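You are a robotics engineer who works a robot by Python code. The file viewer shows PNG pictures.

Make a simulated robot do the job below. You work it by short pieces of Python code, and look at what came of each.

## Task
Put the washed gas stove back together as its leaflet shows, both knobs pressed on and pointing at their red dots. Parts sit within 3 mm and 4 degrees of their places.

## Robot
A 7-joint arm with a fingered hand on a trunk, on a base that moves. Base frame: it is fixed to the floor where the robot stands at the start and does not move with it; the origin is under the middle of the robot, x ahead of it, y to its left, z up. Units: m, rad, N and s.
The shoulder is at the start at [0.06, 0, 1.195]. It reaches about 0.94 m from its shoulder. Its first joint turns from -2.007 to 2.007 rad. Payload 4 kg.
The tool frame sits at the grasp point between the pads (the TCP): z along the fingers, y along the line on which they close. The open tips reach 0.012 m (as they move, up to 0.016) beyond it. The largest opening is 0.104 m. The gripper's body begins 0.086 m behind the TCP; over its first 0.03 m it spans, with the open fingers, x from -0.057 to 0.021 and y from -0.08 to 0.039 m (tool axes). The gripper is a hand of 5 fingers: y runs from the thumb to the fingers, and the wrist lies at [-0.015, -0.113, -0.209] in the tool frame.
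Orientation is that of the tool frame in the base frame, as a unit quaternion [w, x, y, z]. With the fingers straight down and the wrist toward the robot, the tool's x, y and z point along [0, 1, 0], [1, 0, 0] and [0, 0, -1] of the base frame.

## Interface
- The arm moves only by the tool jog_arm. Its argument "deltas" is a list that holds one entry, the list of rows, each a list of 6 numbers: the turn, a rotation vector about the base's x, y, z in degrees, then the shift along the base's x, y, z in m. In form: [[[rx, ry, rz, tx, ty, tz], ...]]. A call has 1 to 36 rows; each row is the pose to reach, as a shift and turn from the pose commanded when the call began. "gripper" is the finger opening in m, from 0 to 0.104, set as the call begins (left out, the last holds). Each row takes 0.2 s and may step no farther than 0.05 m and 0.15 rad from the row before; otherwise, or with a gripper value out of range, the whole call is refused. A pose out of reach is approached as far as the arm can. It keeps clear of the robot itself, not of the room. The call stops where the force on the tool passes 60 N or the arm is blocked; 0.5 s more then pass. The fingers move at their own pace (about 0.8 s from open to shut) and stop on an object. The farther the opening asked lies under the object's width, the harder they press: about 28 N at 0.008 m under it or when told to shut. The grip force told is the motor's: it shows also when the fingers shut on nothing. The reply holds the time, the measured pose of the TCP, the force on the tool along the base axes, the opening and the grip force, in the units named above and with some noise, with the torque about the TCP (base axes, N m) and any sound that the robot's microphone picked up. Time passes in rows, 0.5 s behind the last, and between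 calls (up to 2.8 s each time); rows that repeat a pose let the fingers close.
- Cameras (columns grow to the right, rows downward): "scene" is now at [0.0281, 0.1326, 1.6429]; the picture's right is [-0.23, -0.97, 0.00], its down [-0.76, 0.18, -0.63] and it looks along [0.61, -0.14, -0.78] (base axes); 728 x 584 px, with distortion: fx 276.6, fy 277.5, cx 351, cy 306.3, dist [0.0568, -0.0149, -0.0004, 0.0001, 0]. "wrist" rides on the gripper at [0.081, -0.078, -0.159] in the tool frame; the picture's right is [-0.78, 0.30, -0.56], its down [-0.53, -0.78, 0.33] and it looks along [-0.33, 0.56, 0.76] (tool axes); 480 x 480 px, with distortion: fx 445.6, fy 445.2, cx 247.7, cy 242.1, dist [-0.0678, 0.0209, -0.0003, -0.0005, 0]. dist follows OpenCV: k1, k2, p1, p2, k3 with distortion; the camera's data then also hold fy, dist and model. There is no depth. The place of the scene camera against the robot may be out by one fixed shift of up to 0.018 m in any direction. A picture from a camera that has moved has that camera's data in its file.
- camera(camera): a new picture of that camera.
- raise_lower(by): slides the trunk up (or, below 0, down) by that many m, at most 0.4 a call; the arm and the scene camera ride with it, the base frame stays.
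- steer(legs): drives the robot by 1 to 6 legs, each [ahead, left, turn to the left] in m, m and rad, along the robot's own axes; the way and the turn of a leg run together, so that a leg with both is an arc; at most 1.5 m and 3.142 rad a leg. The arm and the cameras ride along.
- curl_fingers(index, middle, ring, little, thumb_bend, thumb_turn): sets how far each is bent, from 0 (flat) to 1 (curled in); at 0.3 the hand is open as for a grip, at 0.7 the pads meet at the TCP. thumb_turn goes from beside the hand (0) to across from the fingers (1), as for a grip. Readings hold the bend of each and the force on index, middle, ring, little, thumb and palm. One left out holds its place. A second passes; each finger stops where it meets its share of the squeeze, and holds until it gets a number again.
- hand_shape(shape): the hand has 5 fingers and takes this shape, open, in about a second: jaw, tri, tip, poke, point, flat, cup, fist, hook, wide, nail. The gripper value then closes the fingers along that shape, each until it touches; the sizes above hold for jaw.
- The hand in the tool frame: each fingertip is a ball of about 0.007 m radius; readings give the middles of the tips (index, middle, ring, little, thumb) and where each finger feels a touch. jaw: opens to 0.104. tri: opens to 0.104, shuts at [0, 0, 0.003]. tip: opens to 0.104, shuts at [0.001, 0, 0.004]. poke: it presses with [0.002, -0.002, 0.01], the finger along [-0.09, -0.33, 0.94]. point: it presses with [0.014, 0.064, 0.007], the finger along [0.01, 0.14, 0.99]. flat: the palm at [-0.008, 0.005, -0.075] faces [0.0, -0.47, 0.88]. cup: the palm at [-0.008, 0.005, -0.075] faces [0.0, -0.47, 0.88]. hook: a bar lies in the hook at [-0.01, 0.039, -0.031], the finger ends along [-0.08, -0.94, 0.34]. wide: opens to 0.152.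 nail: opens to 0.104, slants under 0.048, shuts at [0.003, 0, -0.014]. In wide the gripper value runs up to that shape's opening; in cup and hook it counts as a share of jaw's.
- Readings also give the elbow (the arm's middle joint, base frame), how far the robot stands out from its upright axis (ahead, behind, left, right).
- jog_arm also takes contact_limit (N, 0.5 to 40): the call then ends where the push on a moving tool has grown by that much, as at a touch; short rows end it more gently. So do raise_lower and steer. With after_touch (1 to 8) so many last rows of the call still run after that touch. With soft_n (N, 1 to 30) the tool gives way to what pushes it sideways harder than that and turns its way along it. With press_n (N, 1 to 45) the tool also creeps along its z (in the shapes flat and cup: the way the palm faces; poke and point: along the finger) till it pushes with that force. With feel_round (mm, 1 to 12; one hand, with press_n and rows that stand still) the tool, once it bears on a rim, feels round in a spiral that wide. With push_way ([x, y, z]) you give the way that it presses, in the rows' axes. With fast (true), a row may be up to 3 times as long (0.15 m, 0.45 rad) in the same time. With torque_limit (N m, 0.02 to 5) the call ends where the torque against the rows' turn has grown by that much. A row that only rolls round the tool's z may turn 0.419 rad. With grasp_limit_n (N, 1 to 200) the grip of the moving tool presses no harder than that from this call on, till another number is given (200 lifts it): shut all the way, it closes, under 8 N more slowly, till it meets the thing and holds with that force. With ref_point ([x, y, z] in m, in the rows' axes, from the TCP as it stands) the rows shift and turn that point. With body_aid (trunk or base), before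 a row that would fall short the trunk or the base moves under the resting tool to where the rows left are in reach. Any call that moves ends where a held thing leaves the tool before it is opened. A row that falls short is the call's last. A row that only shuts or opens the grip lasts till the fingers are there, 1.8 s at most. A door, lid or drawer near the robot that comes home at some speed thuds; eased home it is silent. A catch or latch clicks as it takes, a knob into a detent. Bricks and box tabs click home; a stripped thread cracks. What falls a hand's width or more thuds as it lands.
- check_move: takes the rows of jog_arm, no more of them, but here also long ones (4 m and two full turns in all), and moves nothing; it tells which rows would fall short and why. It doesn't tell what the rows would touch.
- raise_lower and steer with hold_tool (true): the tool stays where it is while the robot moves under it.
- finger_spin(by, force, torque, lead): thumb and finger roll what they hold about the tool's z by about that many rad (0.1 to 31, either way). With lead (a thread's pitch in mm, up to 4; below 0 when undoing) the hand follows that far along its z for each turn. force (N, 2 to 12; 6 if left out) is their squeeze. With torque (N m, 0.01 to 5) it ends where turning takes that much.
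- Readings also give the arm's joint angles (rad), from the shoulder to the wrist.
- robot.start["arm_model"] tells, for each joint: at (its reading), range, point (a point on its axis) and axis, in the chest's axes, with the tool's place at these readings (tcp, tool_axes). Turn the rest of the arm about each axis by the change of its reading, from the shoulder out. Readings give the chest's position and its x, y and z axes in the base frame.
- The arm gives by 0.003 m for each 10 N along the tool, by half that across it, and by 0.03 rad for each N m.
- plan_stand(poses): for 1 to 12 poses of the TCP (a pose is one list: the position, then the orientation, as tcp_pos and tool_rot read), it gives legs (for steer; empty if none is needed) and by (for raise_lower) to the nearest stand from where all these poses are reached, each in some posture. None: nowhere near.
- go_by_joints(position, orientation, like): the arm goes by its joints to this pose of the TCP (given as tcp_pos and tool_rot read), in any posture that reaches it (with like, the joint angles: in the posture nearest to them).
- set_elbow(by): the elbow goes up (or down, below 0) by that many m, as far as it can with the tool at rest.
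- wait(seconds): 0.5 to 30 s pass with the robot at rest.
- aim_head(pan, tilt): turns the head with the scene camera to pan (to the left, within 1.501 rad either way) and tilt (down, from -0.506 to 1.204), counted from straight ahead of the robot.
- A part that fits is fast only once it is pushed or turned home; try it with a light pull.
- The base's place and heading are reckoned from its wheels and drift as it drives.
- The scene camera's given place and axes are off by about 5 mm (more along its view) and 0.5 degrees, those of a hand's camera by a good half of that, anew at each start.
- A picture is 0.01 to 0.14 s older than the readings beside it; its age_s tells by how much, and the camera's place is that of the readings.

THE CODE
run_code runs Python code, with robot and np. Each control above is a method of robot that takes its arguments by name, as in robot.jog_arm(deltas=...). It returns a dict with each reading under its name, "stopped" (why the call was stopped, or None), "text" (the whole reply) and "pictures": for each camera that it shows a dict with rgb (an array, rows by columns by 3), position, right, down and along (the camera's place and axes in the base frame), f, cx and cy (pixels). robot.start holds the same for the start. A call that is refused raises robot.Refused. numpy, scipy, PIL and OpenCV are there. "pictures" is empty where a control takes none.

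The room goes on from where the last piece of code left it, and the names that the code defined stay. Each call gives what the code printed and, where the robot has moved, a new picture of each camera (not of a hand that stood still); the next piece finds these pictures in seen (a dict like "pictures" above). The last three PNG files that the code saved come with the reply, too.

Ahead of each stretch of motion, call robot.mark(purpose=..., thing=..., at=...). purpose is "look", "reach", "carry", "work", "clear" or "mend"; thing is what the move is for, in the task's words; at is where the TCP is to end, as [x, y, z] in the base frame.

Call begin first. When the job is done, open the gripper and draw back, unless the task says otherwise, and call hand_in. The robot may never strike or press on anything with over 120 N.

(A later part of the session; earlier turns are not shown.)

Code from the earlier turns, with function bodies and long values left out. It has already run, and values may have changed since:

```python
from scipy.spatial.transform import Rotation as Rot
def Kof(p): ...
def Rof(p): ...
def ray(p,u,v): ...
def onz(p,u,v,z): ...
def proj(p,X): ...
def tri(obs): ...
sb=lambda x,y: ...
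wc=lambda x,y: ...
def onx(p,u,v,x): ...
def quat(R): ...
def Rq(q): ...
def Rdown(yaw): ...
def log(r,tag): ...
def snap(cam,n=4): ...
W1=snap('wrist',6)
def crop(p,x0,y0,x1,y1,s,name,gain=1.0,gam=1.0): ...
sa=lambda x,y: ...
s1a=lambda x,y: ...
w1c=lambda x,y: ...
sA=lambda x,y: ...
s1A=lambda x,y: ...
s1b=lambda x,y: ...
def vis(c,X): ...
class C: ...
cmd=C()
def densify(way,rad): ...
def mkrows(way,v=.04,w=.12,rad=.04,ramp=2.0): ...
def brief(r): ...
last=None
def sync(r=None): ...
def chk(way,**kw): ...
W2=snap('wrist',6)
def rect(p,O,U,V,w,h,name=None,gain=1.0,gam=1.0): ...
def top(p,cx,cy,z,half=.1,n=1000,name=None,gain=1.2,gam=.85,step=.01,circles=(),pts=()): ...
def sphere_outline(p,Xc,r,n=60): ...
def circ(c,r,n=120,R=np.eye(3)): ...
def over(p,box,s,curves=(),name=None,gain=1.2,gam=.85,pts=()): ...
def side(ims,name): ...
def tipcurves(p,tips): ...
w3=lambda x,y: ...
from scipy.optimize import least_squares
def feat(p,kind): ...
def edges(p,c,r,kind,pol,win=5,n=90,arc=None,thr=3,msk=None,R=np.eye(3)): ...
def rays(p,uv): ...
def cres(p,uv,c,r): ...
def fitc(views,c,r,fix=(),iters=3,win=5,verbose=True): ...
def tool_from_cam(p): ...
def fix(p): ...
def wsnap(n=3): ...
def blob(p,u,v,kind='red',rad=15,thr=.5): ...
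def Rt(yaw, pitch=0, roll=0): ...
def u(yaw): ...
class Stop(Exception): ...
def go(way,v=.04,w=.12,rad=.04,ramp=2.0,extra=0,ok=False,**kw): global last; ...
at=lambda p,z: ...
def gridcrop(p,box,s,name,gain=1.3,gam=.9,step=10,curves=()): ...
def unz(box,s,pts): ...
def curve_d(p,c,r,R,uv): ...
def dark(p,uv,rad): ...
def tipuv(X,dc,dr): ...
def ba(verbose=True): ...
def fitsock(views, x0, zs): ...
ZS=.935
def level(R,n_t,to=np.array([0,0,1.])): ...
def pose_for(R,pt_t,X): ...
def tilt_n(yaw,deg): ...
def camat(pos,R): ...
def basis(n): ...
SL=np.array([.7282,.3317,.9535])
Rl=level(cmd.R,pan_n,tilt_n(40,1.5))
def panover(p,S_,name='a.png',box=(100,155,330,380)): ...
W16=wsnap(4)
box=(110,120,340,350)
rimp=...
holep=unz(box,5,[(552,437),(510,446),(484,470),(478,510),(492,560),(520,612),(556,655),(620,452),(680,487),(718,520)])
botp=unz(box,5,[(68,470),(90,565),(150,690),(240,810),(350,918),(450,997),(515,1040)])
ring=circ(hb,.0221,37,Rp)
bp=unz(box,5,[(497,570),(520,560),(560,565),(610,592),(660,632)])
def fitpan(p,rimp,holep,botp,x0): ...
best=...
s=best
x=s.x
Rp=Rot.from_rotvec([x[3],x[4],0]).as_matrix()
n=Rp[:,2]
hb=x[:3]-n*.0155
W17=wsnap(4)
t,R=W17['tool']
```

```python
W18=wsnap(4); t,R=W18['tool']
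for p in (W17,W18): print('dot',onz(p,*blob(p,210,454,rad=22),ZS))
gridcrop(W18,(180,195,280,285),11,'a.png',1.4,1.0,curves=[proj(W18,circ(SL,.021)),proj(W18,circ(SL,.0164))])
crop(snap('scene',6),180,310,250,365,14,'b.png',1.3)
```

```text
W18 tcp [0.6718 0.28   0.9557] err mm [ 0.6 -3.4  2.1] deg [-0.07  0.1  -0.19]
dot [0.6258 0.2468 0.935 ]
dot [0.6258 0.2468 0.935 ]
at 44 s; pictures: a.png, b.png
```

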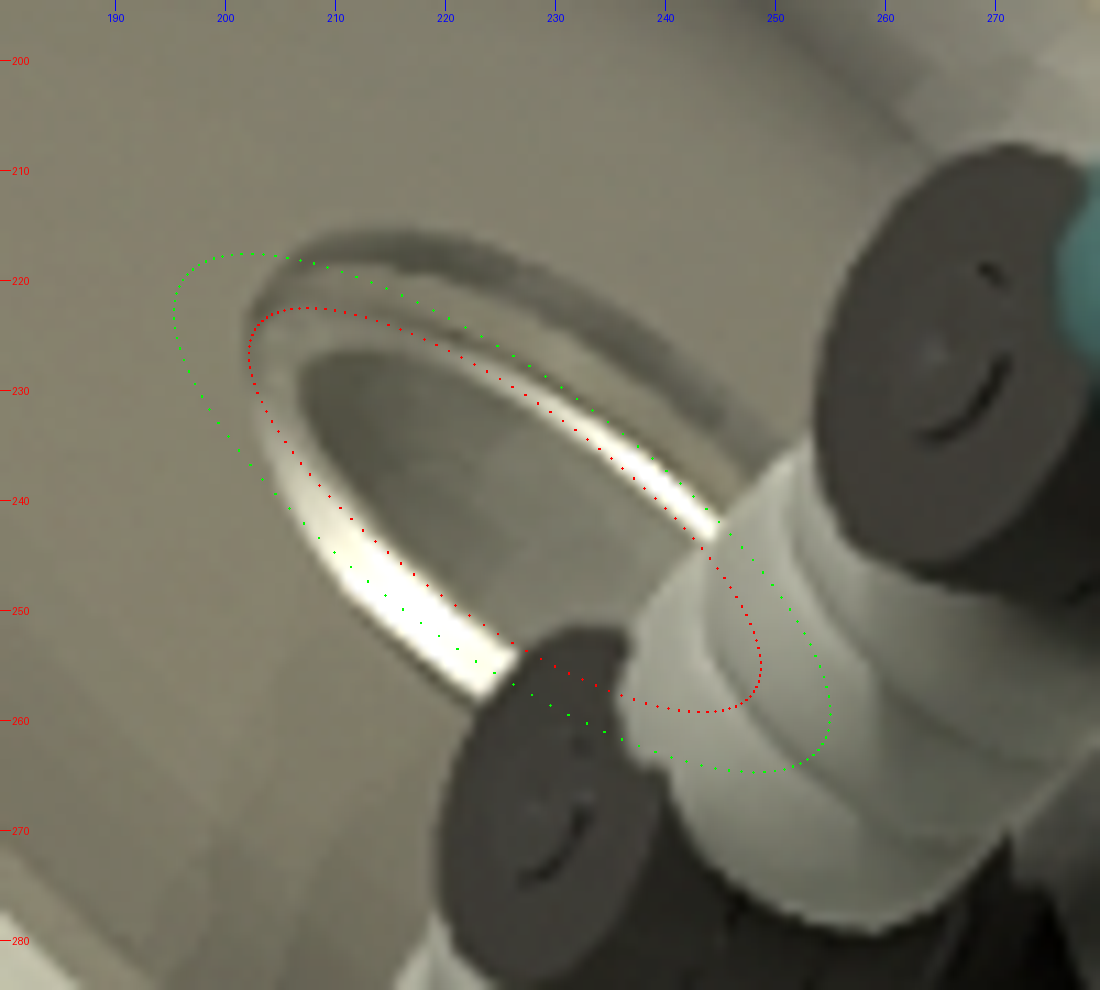

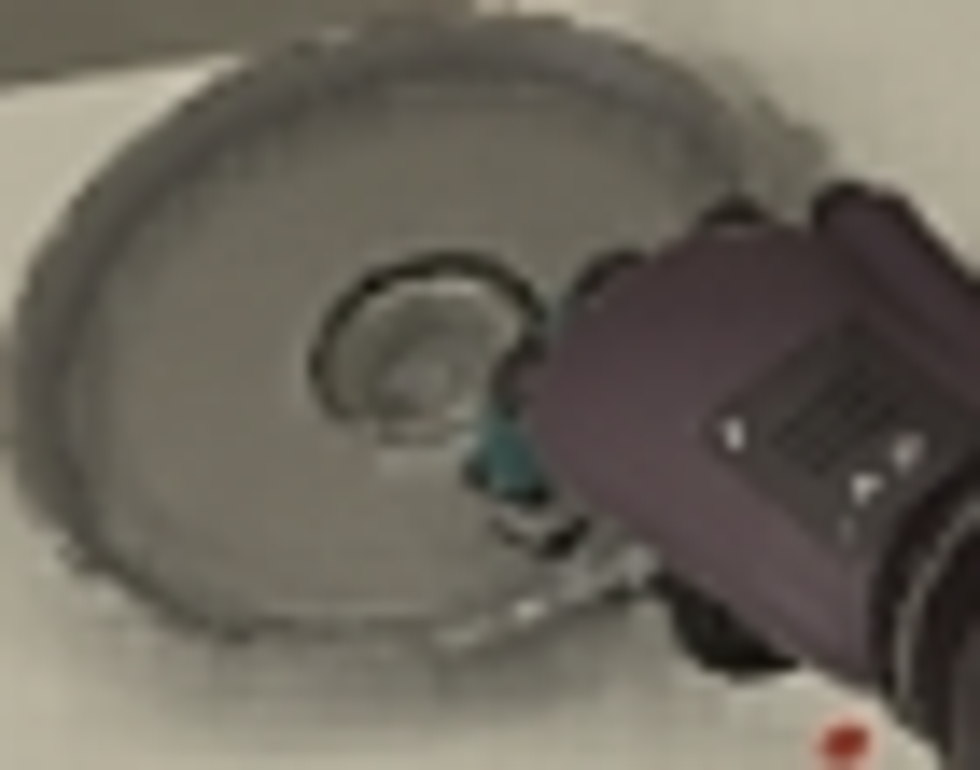

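```python
def rot_about(p,R,c,axis,deg):
    Q=Rot.from_rotvec(np.array(axis)*np.radians(deg)).as_matrix(); return c+Q@(p-c),Q@R
piv=at(SL-.021*u(40),.950)
p1,R1=rot_about(cmd.p,cmd.R,piv,u(130),10.5); print(cmd.p,p1)
p2=at(p1,.9495)
robot.mark(purpose='carry',thing='drip pan',at=list(p2))
r=go([(p1,R1),(p2,R1)],v=.004,w=.04,rad=.002,ramp=1,contact_limit=3,ok=True)
W19=wsnap(3)
crop(W19,100,120,330,350,4,'a.png',1.3)
```

```text
[0.6713 0.2834 0.9536] [0.6725 0.2844 0.9633]
{'stopped': "stopped in row 9: the force on the tool changed by as much as was asked; the commanded pose now lies on the row's line, as far along as the tool got", 'time_s': 46.3, 'tcp_pos': [0.6725, 0.2836, 0.9516], 'ft_force': [-1.6, 1.4, 1.0], 'ft_torque': [0.04, -0.01, 0.12], 'grip_width': 0.0009, 'grip_force': 28.3, 'finger forces': [13.4, 15.7, 0.0, 0.0, 25.6, 0.0], 'joint angles': [-0.047, 1.096, 0.787, 1.916, 0.19, -0.771, -0.773]}
   touch [[0.0011, -0.0001, 0.0036], [-0.0076, 0.0, 0.0041], None, None, [0.0, -0.0028, 0.0025]]
   joints allow a turn about the tool's z of [5.236, -3.84]
   stopped in row 9 the force on the tool changed by as much as was asked; the commanded pose now lies on the row's line, as far along as the tool got
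W19 tcp [0.6715 0.285  0.9529] err mm [0. 0. 0.] deg [0. 0. 0.]
at 46 s; pictures: scene, wrist, a.png
```

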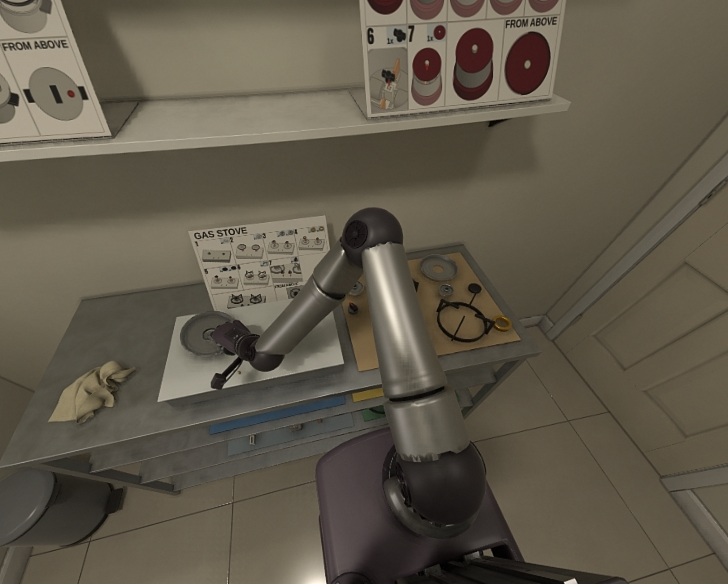

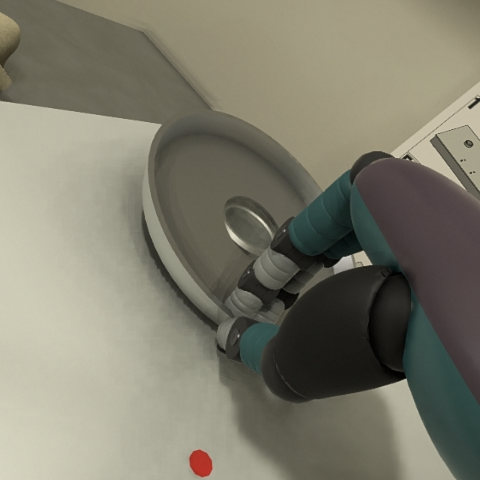

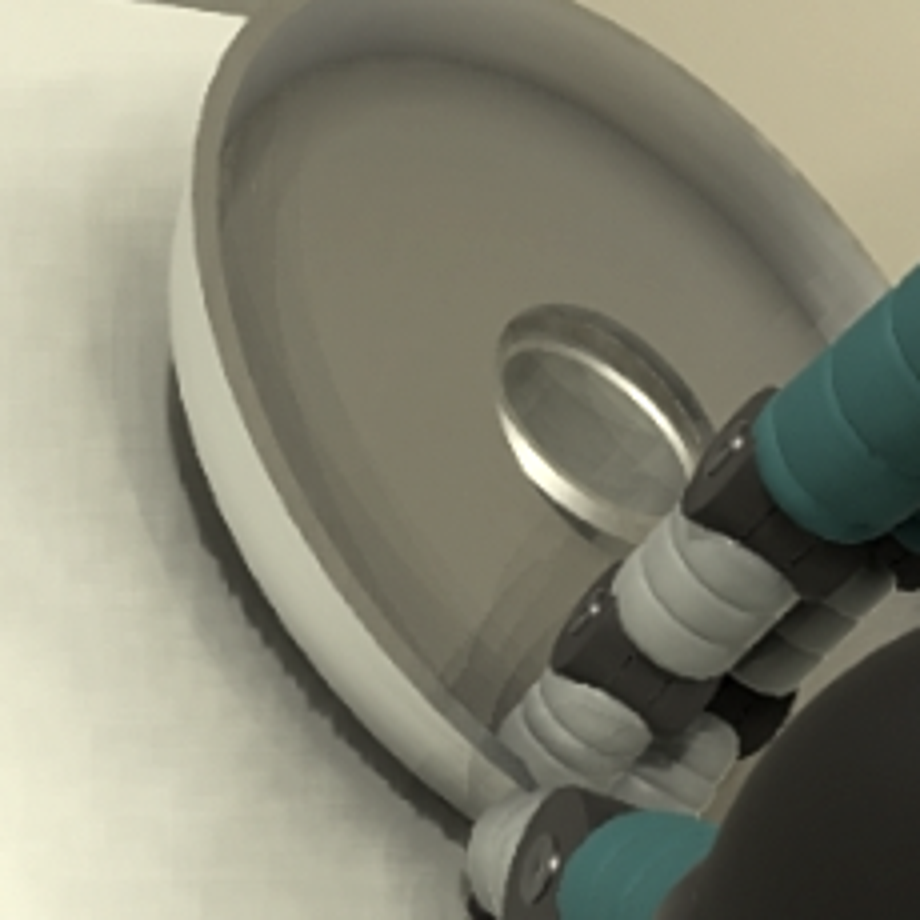

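```python
print(last['fingertips'])
DOTL=np.array([.6247,.2486,ZS])
def regd(p,known):
    # shift the camera so that known marks (uv, X) fall in place
    e=np.mean([X-onz(p,*uv,X[2]) for uv,X in known],0); q=dict(p); q['position']=p['position']+e; q['tool']=(p['tool'][0]+e,p['tool'][1]); print('shift mm',(e*1e3).round(1)); return q
Q=regd(W19,[(blob(W19,201,463,rad=22),DOTL)])
box=(130,95,350,345)
gridcrop(Q,box,4.5,'a.png',1.4,1.0)
gridcrop(Q,(210,185,295,265),12,'b.png',1.4,1.0,curves=[proj(Q,circ(SL,.021)),proj(Q,circ(SL,.0164))])
```

```text
[[0.003, 0.0038, 0.0019], [-0.0102, 0.0041, 0.0021], [-0.0251, -0.0041, -0.066], [-0.0369, -0.0061, -0.0714], [0.0001, -0.0087, 0.0015]]
shift mm [ 0.1 -0.4  0. ]
at 46 s; pictures: a.png, b.png
```

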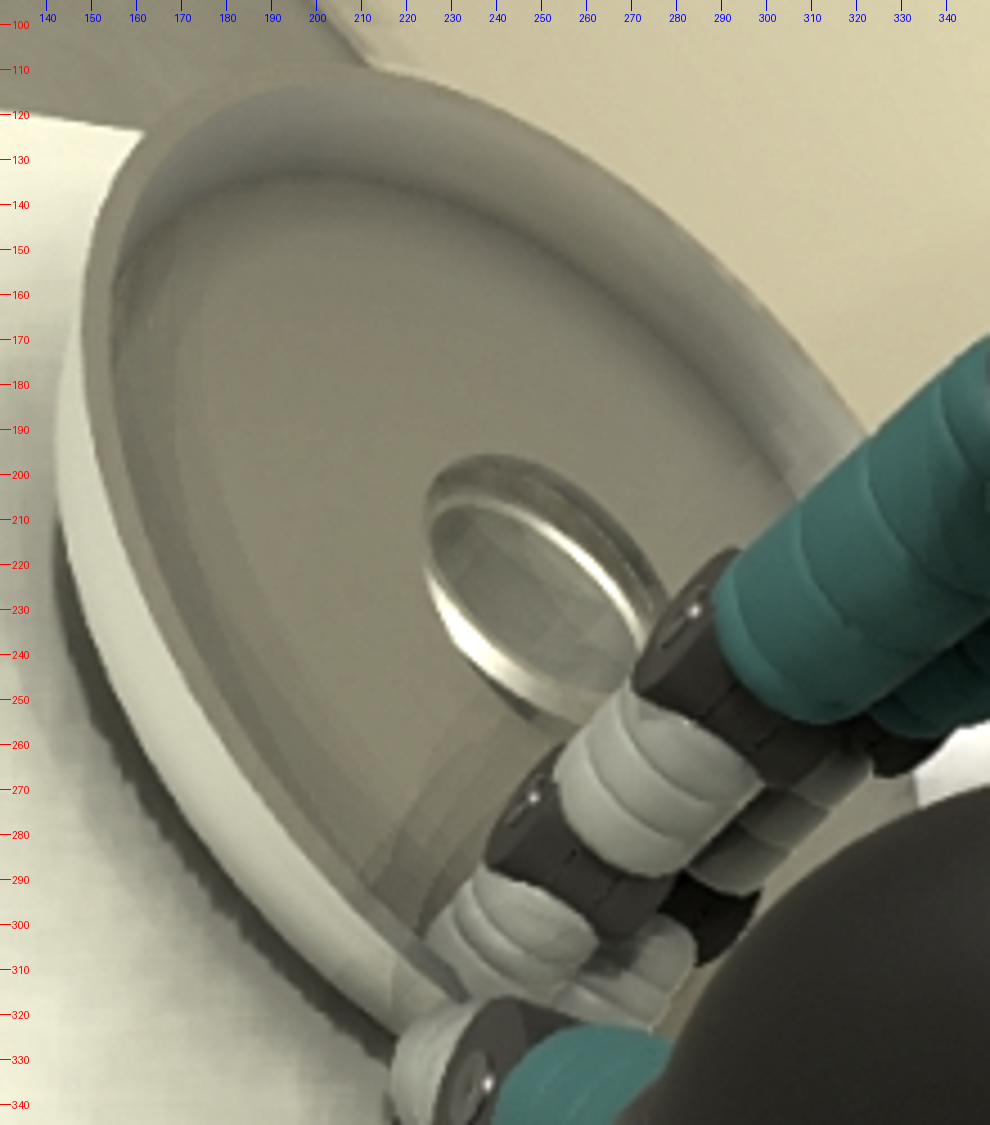

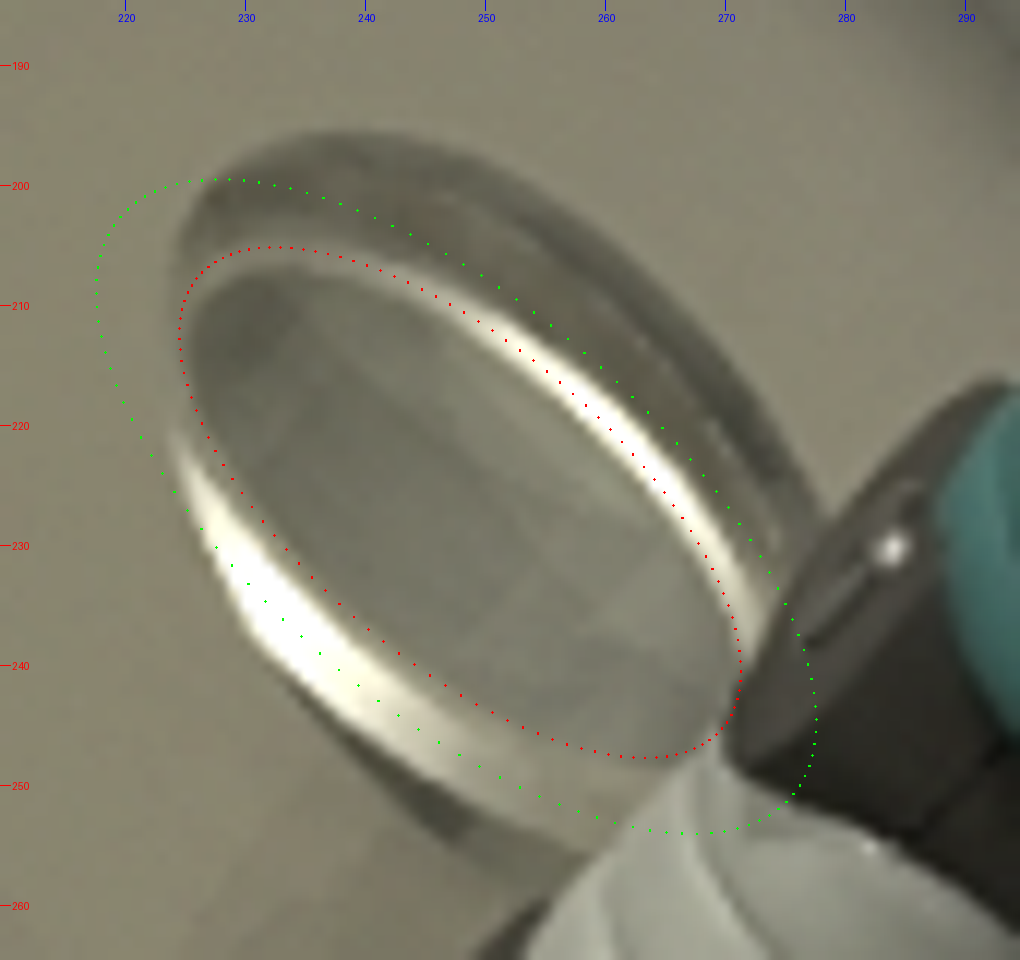

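```python
def fitpan2(p,rimp,holep,botp,c0,n0,pin_t=np.array([0,-.001,.003]),sg=.0007):
    t,R=p['tool']; pin=t+R@pin_t
    def f(x):
        Rp=Rot.from_rotvec([x[3],x[4],0]).as_matrix(); n=Rp[:,2]
        o=[curve_d(p,x[:3],.0744,Rp,rimp),curve_d(p,x[:3]-n*x[5],x[6],Rp,holep)]
        if len(botp): o.append(curve_d(p,x[:3]-n*x[7],x[8],Rp,botp))
        d=pin-x[:3]; h=-d@n; rr=np.linalg.norm(d+h*n)
        o.append(np.array([(x[5]-.0113)/.001,(x[6]-.0221)/.0003,(x[7]-.0155)/.001,(x[8]-.0686)/.001,(rr-(.0726-.37*h))/sg]))
        return np.concatenate(o)
    rv=np.cross([0,0,1],n0)
    s=least_squares(f,list(c0)+list(rv[:2])+[.0113,.0221,.0155,.0686],x_scale=[1e-3]*3+[.01]*2+[1e-3]*4,loss='soft_l1')
    x=s.x; Rp=Rot.from_rotvec([x[3],x[4],0]).as_matrix(); print(x,s.fun.round(1)); return x,Rp
rimp=unz(box,4.5,[(147,130),(110,190),(88,260),(81,335),(92,440),(125,560),(180,685),(250,800),(330,905),(400,975),(380,66),(470,90),(570,138),(670,210),(770,308),(862,428)])
holep=unz((210,185),12,[(350,129),(270,141),(205,180),(172,240),(165,330),(176,450),(450,148),(550,198),(660,285),(750,395),(820,510),(300,700),(400,800),(470,850)])
botp=unz(box,4.5,[(56,470),(70,575),(110,690),(175,810),(260,915),(340,995),(390,1033)])
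x,Rp=fitpan2(Q,rimp,holep,botp,[.727,.331,.965],tilt_n(40,-11),pin_t=np.array([-.002,-.002,.002])); n=Rp[:,2]
print('pitch',np.degrees(np.arcsin(n@u(40))),'roll',np.degrees(np.arcsin(n@u(130))))
hb=x[:3]-n*.0155; print('hole bottom',hb,'offset along u, lateral',(hb-SL)@u(40),(hb-SL)@u(130))
for q in circ(hb,.0221,13,Rp): print(np.round([np.degrees(np.arctan2(q[1]-SL[1],q[0]-SL[0]))-40,np.hypot(*(q-SL)[:2])*1e3,(q[2]-SL[2])*1e3],1))
over(Q,box,4.5,[proj(Q,circ(x[:3],.0744,200,Rp)),proj(Q,circ(x[:3]-n*x[5],x[6],100,Rp)),proj(Q,circ(x[:3]-n*x[7],x[8],200,Rp))],'a.png')
```

```text
[ 0.7277  0.3263  0.9662  0.2252 -0.1042  0.0116  0.0219  0.0155  0.0686] [-0.4  0.   0.   0.1  0.4  0.5  0.3  0.1 -0.7 -0.9  0.4  0.  -0.4 -0.3 -0.1  0.2  0.5  0.2 -0.5 -0.4  0.3 -0.   0.5  0.4  0.2  0.1 -0.4 -0.   0.5
  0.8  0.  -0.5 -0.5 -0.4  0.5  0.3  0.6  0.3 -0.8  0.   0.   0.1]
pitch -12.842912028011863 roll -5.999506794743883
hole bottom [0.7293 0.3297 0.9511] offset along u, lateral -0.00040469567775067394 -0.0022159734086360026
[-45.5  23.2  -0.1]
[-16.8  21.8   2.1]
[14.4 20.4  3. ]
[47.5 19.6  2.6]
[81.  19.6  0.8]
[113.4  20.2  -1.9]
[-215.3   20.9   -4.6]
[-184.9   21.7   -6.8]
[-155.2   22.6   -7.8]
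[-126.7   23.5   -7.3]
[-99.3  24.1  -5.5]
[-72.6  24.1  -2.9]
[-45.5  23.2  -0.1]
at 46 s; pictures: a.png
```

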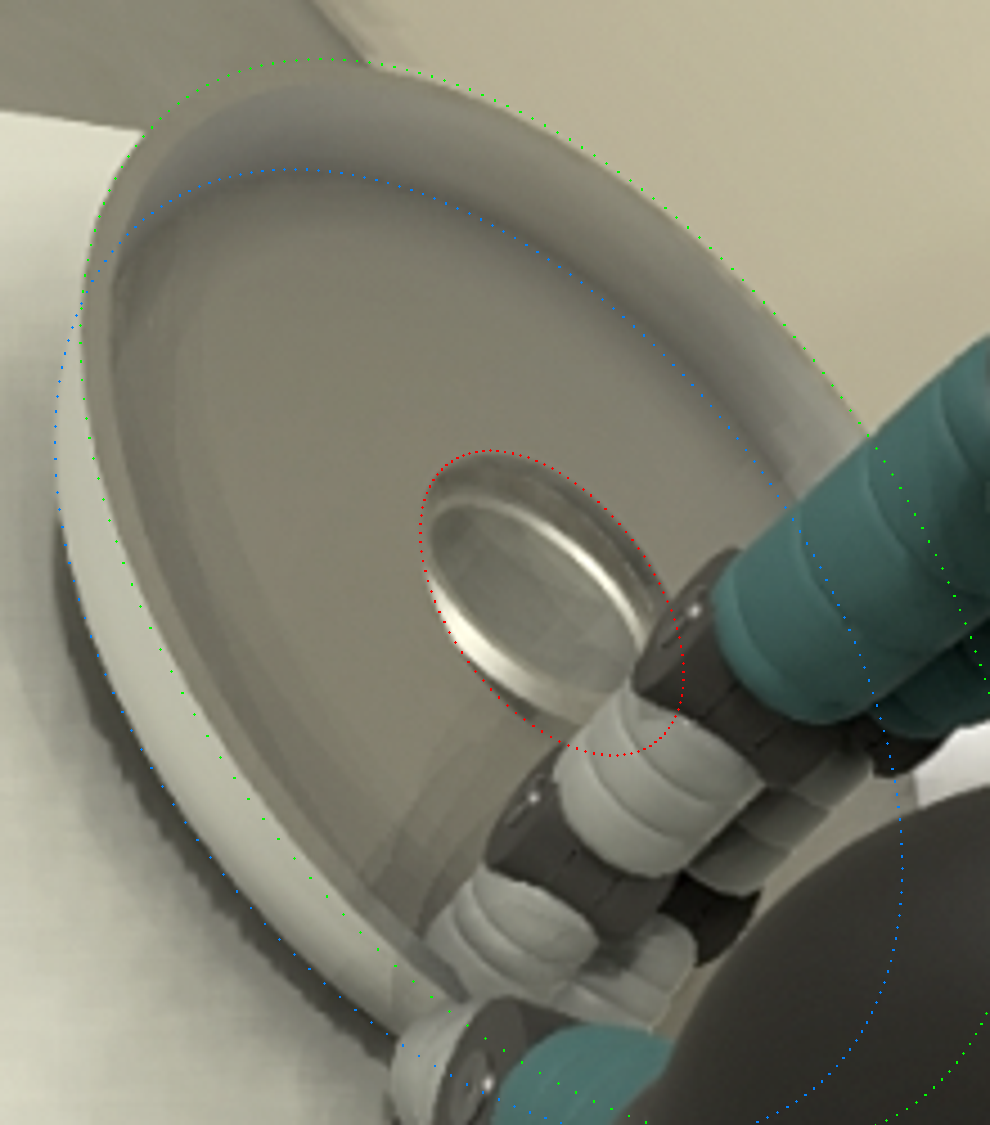

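```python
cmd.p=at(p1,.9515); cmd.R=R1
tg=cmd.p+.003*u(130)+.0006*u(40)+[0,0,.008]
robot.mark(purpose='mend',thing='drip pan',at=list(tg))
r=go([(cmd.p+[0,0,.006]+.001*u(130),R1),(tg,R1)],v=.002,rad=.002,ramp=1,extra=1); print(r['fingertips'])
W20=wsnap(3)
crop(W20,100,95,350,350,4,'a.png',1.3)
```

```text
{'stopped': None, 'time_s': 47.8, 'tcp_pos': [0.6712, 0.2859, 0.9603], 'ft_force': [-0.9, -0.3, 0.4], 'ft_torque': [-0.03, 0.02, 0.11], 'grip_width': 0.0008, 'grip_force': 28.6, 'finger forces': [13.3, 15.2, 0.1, 0.0, 26.0, 0.0], 'joint angles': [-0.052, 1.072, 0.791, 1.918, 0.216, -0.757, -0.777]}
   touch [[0.0018, 0.0005, 0.0023], [-0.0084, 0.0002, 0.0025], None, None, [-0.0008, -0.0029, 0.0027]]
   joints allow a turn about the tool's z of [5.236, -3.84]
[[0.0022, 0.004, 0.0015], [-0.0102, 0.0041, 0.0021], [-0.0251, -0.0041, -0.066], [-0.0369, -0.0061, -0.0714], [-0.001, -0.0069, 0.0017]]
W20 tcp [0.6723 0.2867 0.9619] err mm [ 1.3 -0.4  2.4] deg [-0.18  0.12  0.29]
at 48 s; pictures: scene, wrist, a.png
```

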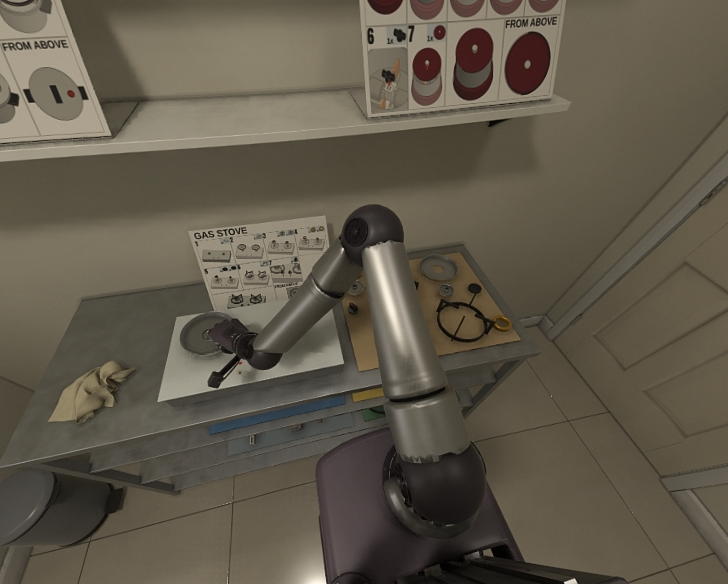

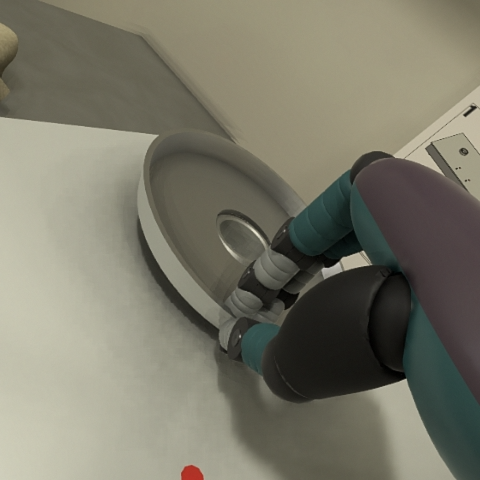

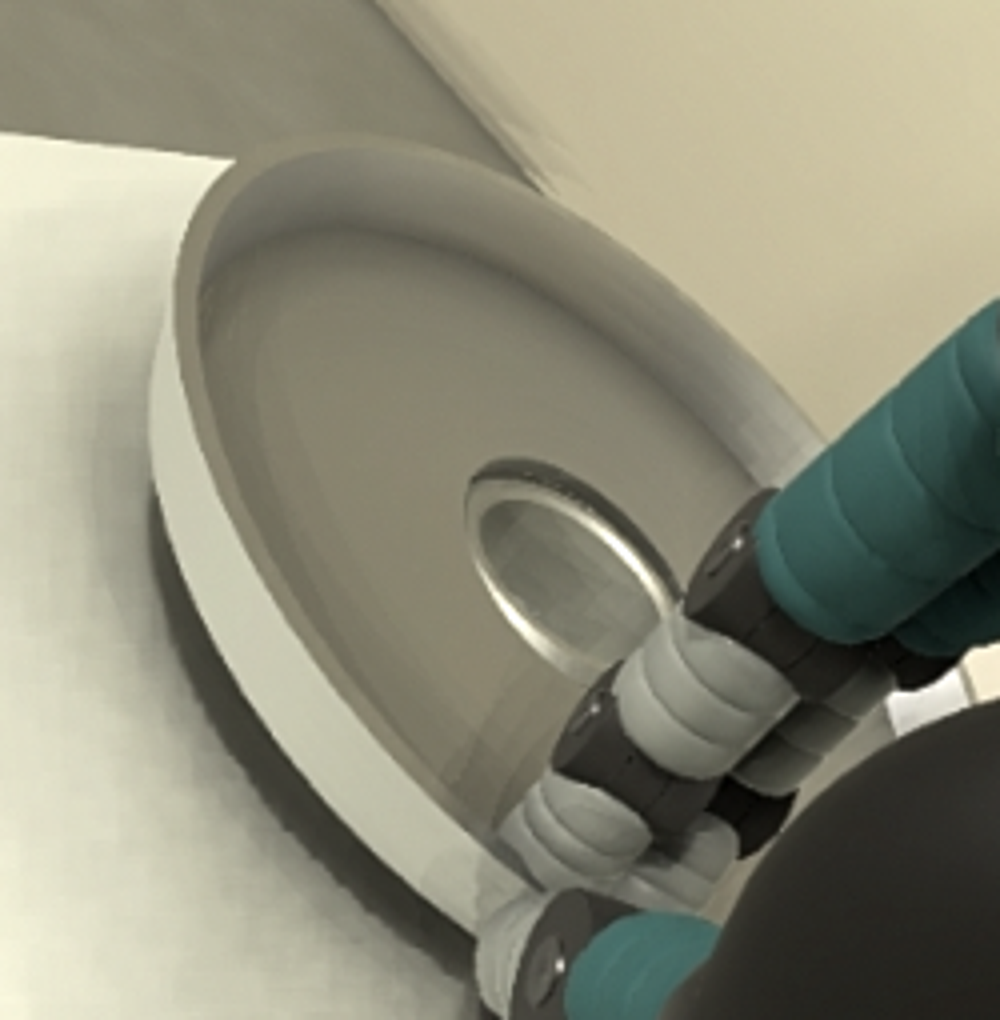

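```python
Q=W20
gridcrop(Q,(205,195,290,275),12,'b.png',1.4,1.0,curves=[proj(Q,circ(SL,.021)),proj(Q,circ(SL,.0164))])
box=(100,95,350,350)
rimp=unz(box,4,[(235,160),(195,210),(176,280),(178,350),(205,455),(260,575),(340,700),(430,800),(350,130),(450,147),(550,195),(660,275),(750,358),(820,438),(962,662),(977,702)])
holep=unz(box,4,[(515,456),(480,468),(464,500),(468,550),(490,600),(540,657),(580,683),(570,471),(620,510),(660,557),(683,592)])
botp=unz(box,4,[(149,420),(160,520),(200,630),(280,755),(370,855),(460,925)])
x,Rp=fitpan2(Q,rimp,holep,botp,[.727,.331,.967],tilt_n(40,-5),pin_t=np.array([-.002,-.002,.002])); n=Rp[:,2]
print('pitch',np.degrees(np.arcsin(n@u(40))),'roll',np.degrees(np.arcsin(n@u(130))))
hb=x[:3]-n*.0155; print('hole bottom',hb,'offset along u, lateral',(hb-SL)@u(40),(hb-SL)@u(130))
for q in circ(hb,.0221,13,Rp): print(np.round([np.degrees(np.arctan2(q[1]-SL[1],q[0]-SL[0]))-40,np.hypot(*(q-SL)[:2])*1e3,(q[2]-SL[2])*1e3],1))
```

```text
[ 0.729   0.328   0.9673  0.1191 -0.0031  0.012   0.0222  0.0162  0.0687] [-0.1  0.1  0.1  0.1  0.3  0.3 -0.4  0.1  0.  -0.9 -0.4  0.5  0.7  0.8 -0.5 -0.5 -0.1  0.3  0.2 -0.5 -1.  -0.4  0.7 -0.5  0.   0.2 -0.3  0.9 -0.3
 -1.  -0.5 -0.1  1.2  0.7  0.2  0.7  0.1 -0.1]
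pitch -4.519060249540073 roll -5.106772249163372
hole bottom [0.7291 0.3298 0.9519] offset along u, lateral -0.0005439835582816532 -0.0020222465944860477
[-44.7  23.1  -1.5]
[-15.6  22.   -0.2]
[15.1 20.9  0.7]
[47.5 20.1  1.1]
[80.7 19.9  0.7]
[113.6  20.4  -0.3]
[-214.9   21.3   -1.6]
[-184.8   22.3   -2.9]
[-155.9   23.2   -3.9]
[-127.9   23.9   -4.2]
[-100.3   24.1   -3.8]
[-72.7  23.8  -2.8]
[-44.7  23.1  -1.5]
at 48 s; pictures: b.png
```

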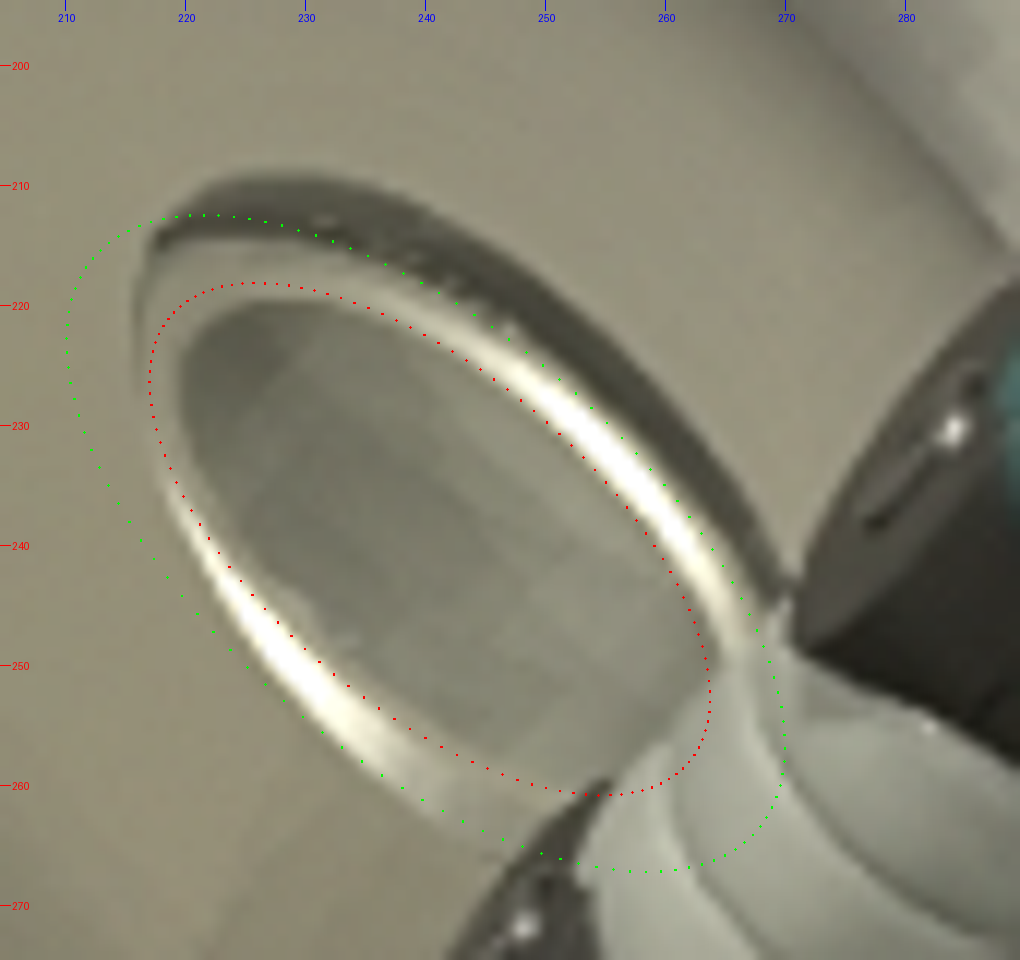

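```python
tg=cmd.p+.004*u(130)+.0005*u(40)
robot.mark(purpose='mend',thing='drip pan',at=list(tg))
r=go([(tg,R1)],v=.0015,ramp=1,extra=1); print(r['fingertips'])
W21=wsnap(3)
crop(W21,100,95,350,350,4,'a.png',1.3)
```

```text
{'stopped': None, 'time_s': 48.9, 'tcp_pos': [0.6679, 0.29, 0.9602], 'ft_force': [0.1, -0.4, -0.6], 'ft_torque': [-0.07, 0.01, -0.03], 'grip_width': 0.0001, 'grip_force': 28.2, 'finger forces': [12.4, 14.6, 0.0, 0.0, 26.0, 0.0], 'joint angles': [-0.066, 1.072, 0.791, 1.918, 0.232, -0.77, -0.778]}
   touch [[0.0071, 0.0012, 0.0034], [-0.0083, -0.0006, 0.0025], None, None, [-0.0013, -0.0024, 0.0034]]
   joints allow a turn about the tool's z of [5.236, -3.84]
[[0.0063, 0.0051, 0.0027], [-0.0087, 0.0036, 0.0022], [-0.0251, -0.0041, -0.066], [-0.0369, -0.0061, -0.0714], [0.0003, -0.0067, 0.002]]
W21 tcp [0.6687 0.2906 0.9611] err mm [-0.1  0.1  1.6] deg [-0.29  0.11  0.11]
at 49 s; pictures: scene, wrist, a.png
```

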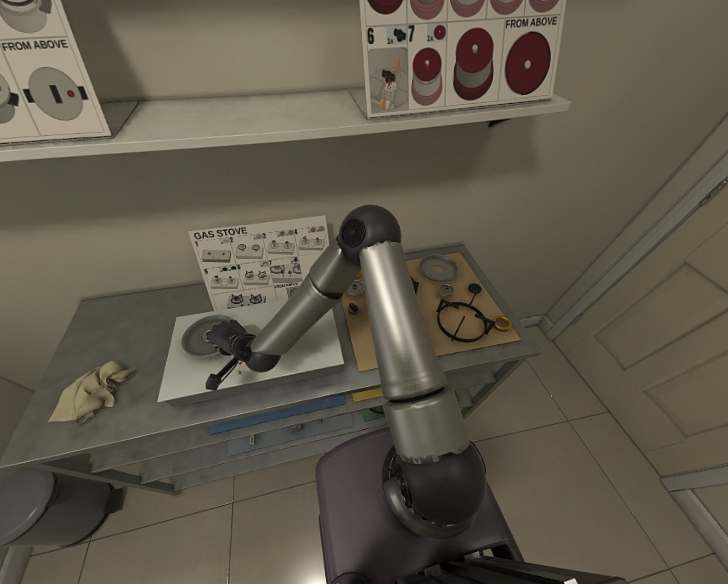

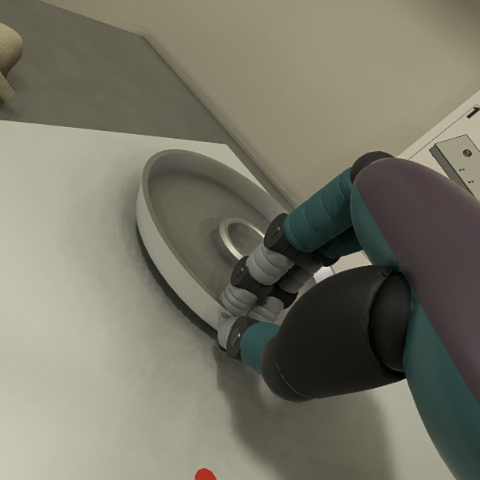

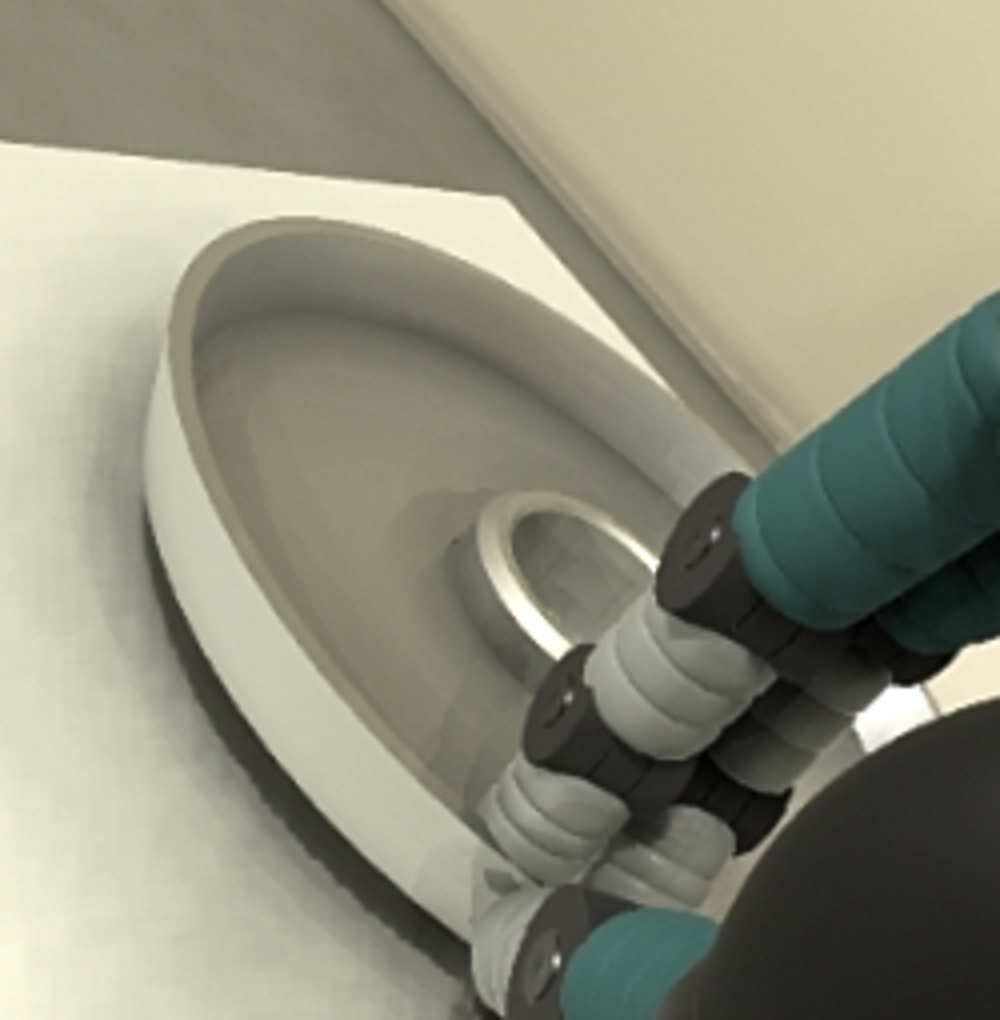

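```python
R2=Rot.from_rotvec(u(130)*np.radians(7)).as_matrix()@R1
tg=at(cmd.p,.9495)+.0007*u(40)
robot.mark(purpose='carry',thing='drip pan',at=list(tg))
r=go([(tg,R2)],v=.004,w=.04,ramp=1,contact_limit=3,ok=True)
robot.mark(purpose='clear',thing='drip pan',at=list(cmd.p+[0,0,.06]))
r=robot.jog_arm(deltas=[[[0,0,0,0,0,.0005],[0,0,0,0,0,.002]]],gripper=0.018); brief(r); cmd.p=cmd.p+[0,0,.002]
W22=wsnap(3)
```

```text
{'stopped': "stopped in row 5: the force on the tool changed by as much as was asked; the commanded pose now lies on the row's line, as far along as the tool got", 'time_s': 50.9, 'tcp_pos': [0.6705, 0.2918, 0.9531], 'ft_force': [-0.7, 0.2, -0.7], 'ft_torque': [-0.04, -0.07, 0.01], 'grip_width': 0.0002, 'grip_force': 27.8, 'finger forces': [11.1, 15.7, 0.1, 0.1, 25.9, 0.0], 'joint angles': [-0.124, 1.019, 0.738, 1.859, 0.405, -0.62, -0.848]}
   touch [[0.0082, 0.0003, 0.0025], [-0.0078, -0.0004, 0.0037], None, None, [-0.0012, -0.0032, 0.0029]]
   joints allow a turn about the tool's z of [5.934, -3.665]
   stopped in row 5 the force on the tool changed by as much as was asked; the commanded pose now lies on the row's line, as far along as the tool got
{'stopped': None, 'time_s': 52.6, 'tcp_pos': [0.6708, 0.291, 0.9527], 'ft_force': [0.6, 1.0, 3.0], 'ft_torque': [0.0, 0.05, 0.03], 'grip_width': 0.0217, 'grip_force': 0.0, 'finger forces': [0.0, 0.1, 0.0, 0.0, 2.6, 0.1], 'joint angles': [-0.12, 1.014, 0.74, 1.862, 0.403, -0.616, -0.845]}
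   touch [None, None, None, None, [0.0039, -0.0213, 0.0117]]
   joints allow a turn about the tool's z of [5.934, -3.665]
W22 tcp [0.6703 0.2916 0.9539] err mm [ 0.5 -0.1 -0.2] deg [0.26 0.17 0.01]
at 53 s; pictures: scene, wrist
```

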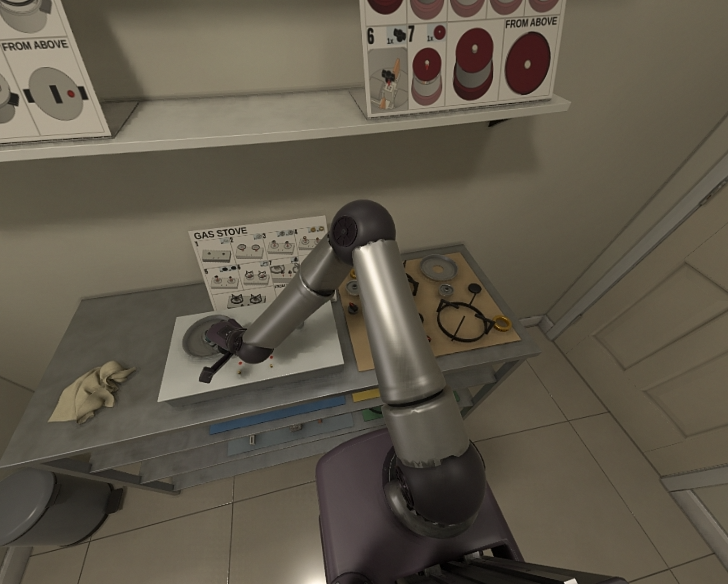

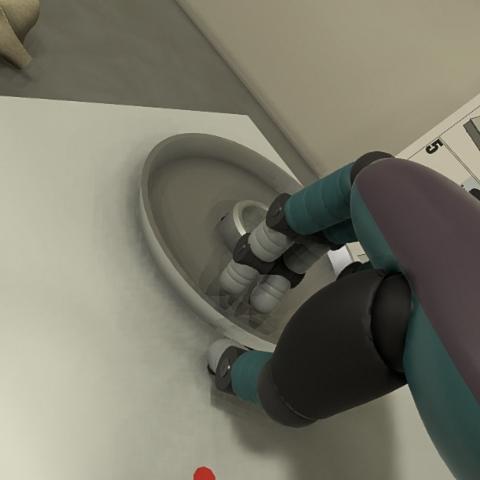

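```python
xr,E=fitc([(W1,'sat',1,dict(arc=[(30,240)]))],[.915,-.492,.874],.0744,fix='z',win=6)
pan2=xr[:3].copy(); yaw=-45; pp=at(pan2-.070*u(yaw),.905)
way=[(cmd.p+[-.006,-.005,.035],cmd.R),([.68,.2,1.04],Rt(30,-10)),([.8,-.36,1.03],Rt(-40,-3)),(at(pp,.96),Rt(yaw,-3)),(pp,Rt(yaw,-3))]
chk(way,v=.045,rad=[.02,.08,.08,.04])
robot.mark(purpose='reach',thing='second drip pan',at=list(pp))
r=go(way,v=.045,rad=[.02,.08,.08,.04],gripper=.02)
W23=wsnap(3)
xr,E=fitc([(W23,'sat',1,dict(arc=[(-45,150)]))],pan2,.0744,fix='z',win=10)
over(W23,(0,0,480,480),2,[E[0],proj(W23,circ(xr[:3],xr[3]))],'a.png')
```

```text
fit [ 0.9162 -0.4918  0.874   0.0743] n [53] med 0.07
23 every row is in reach
fingertips at the last pose, as now bent (base frame): [[0.884, -0.45, 0.901], [0.872, -0.462, 0.902], [0.842, -0.454, 0.959], [0.833, -0.461, 0.965], [0.854, -0.431, 0.901]]
{'stopped': None, 'time_s': 58.7, 'tcp_pos': [0.8665, -0.444, 0.9027], 'ft_force': [-0.8, 1.1, -0.2], 'ft_torque': [-0.01, -0.03, -0.02], 'grip_width': 0.0217, 'grip_force': 0.1, 'finger forces': [0.0, 0.0, 0.0, 0.1, 0.0, 0.0], 'joint angles': [0.548, 1.164, 0.161, 1.121, 2.019, -0.347, -1.901]}
   joints allow a turn about the tool's z of [1.222, -0.524]
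W23 tcp [ 0.8664 -0.4448  0.9028] err mm [-0.3 -2.5 -2.2] deg [-0.22 -0.24 -0.3 ]
fit [ 0.9133 -0.4918  0.874   0.0744] n [33] med 0.15
at 59 s; pictures: scene, wrist, a.png
```

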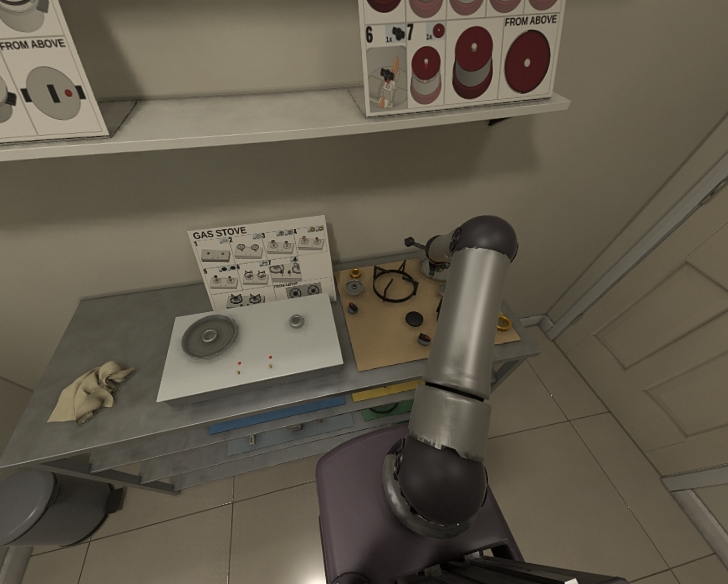

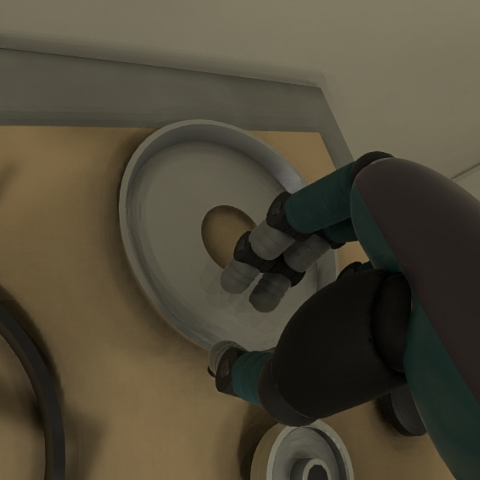

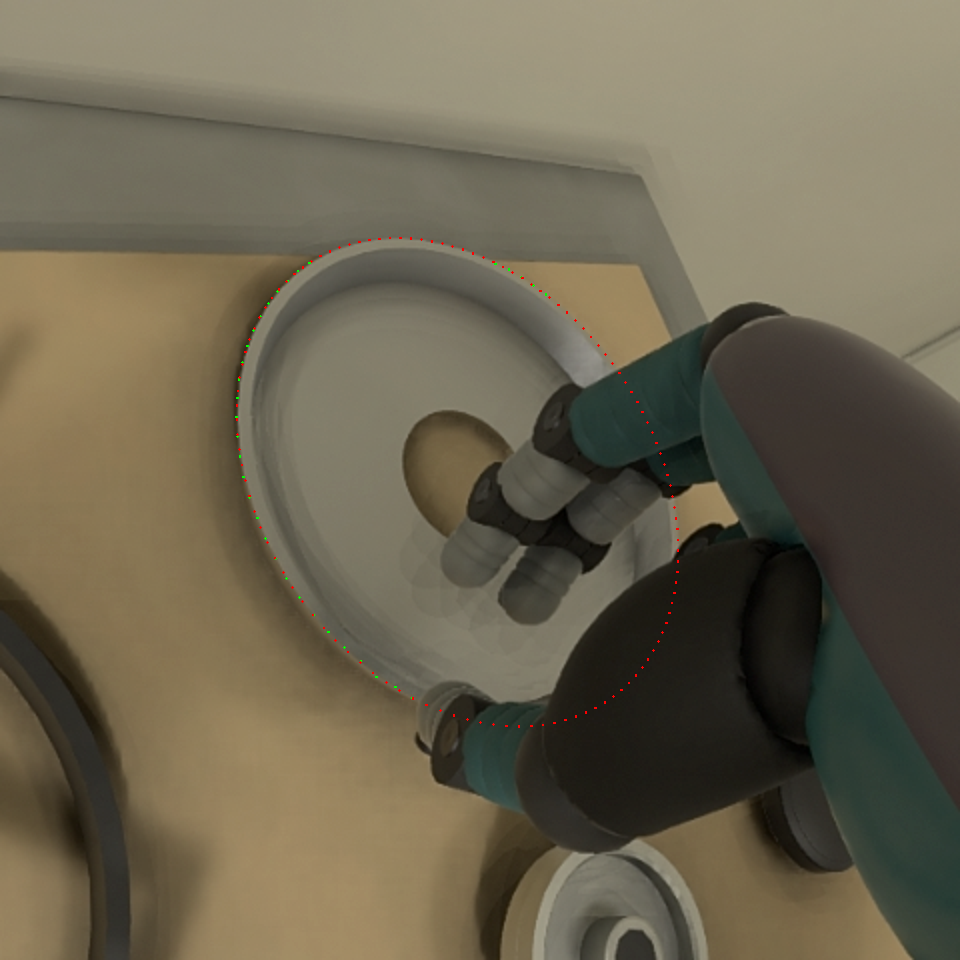

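```python
pan2=xr[:3].copy(); err=W23['tool'][0]-cmd.p; pp=pan2-.070*u(yaw)-.7*err
robot.mark(purpose='reach',thing='second drip pan',at=list(at(pp,.873)))
r=go([(at(pp,.893),Rt(yaw,-3)),(at(pp,.870),Rt(yaw,-3))],v=.005,rad=.005,ramp=1,contact_limit=2.5,ok=True)
assert r['tcp_pos'][2]<.877
r=robot.jog_arm(deltas=[[[0]*6]],gripper=0.0,grasp_limit_n=28); brief(r)
assert r['finger forces'][4]>15
W24=wsnap(2)
```

```text
{'stopped': "stopped in row 9: the force on the tool changed by as much as was asked; the commanded pose now lies on the row's line, as far along as the tool got", 'time_s': 61.3, 'tcp_pos': [0.8643, -0.442, 0.8726], 'ft_force': [0.3, 0.2, 0.2], 'ft_torque': [0.01, 0.01, 0.01], 'grip_width': 0.0225, 'grip_force': 0.0, 'finger forces': [0.5, 0.1, 0.1, 0.0, 0.1, 0.1], 'joint angles': [0.522, 1.218, 0.11, 1.105, 1.974, -0.302, -1.817]}
   touch [[0.0095, 0.018, 0.0114], None, None, None, None]
   joints allow a turn about the tool's z of [1.222, -0.349]
   stopped in row 9 the force on the tool changed by as much as was asked; the commanded pose now lies on the row's line, as far along as the tool got
{'stopped': None, 'time_s': 62.8, 'tcp_pos': [0.8643, -0.4423, 0.8729], 'ft_force': [0.2, 0.4, 0.3], 'ft_torque': [-0.07, -0.09, 0.01], 'grip_width': 0.0015, 'grip_force': 27.9, 'finger forces': [14.8, 10.7, 0.0, 0.0, 23.2, 0.1], 'joint angles': [0.52, 1.218, 0.106, 1.107, 1.972, -0.3, -1.812]}
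   mean force [0.05, -0.12, 1.13]
   touch [[0.0089, 0.0016, 0.0054], [-0.012, 0.0014, 0.0082], None, None, [0.0004, -0.0046, 0.0009]]
   joints allow a turn about the tool's z of [1.222, -0.349]
W24 tcp [ 0.8644 -0.4452  0.8741] err mm [-0.1 -0.2  0.3] deg [-0.09 -0.06  0.01]
at 63 s; pictures: scene, wrist
```

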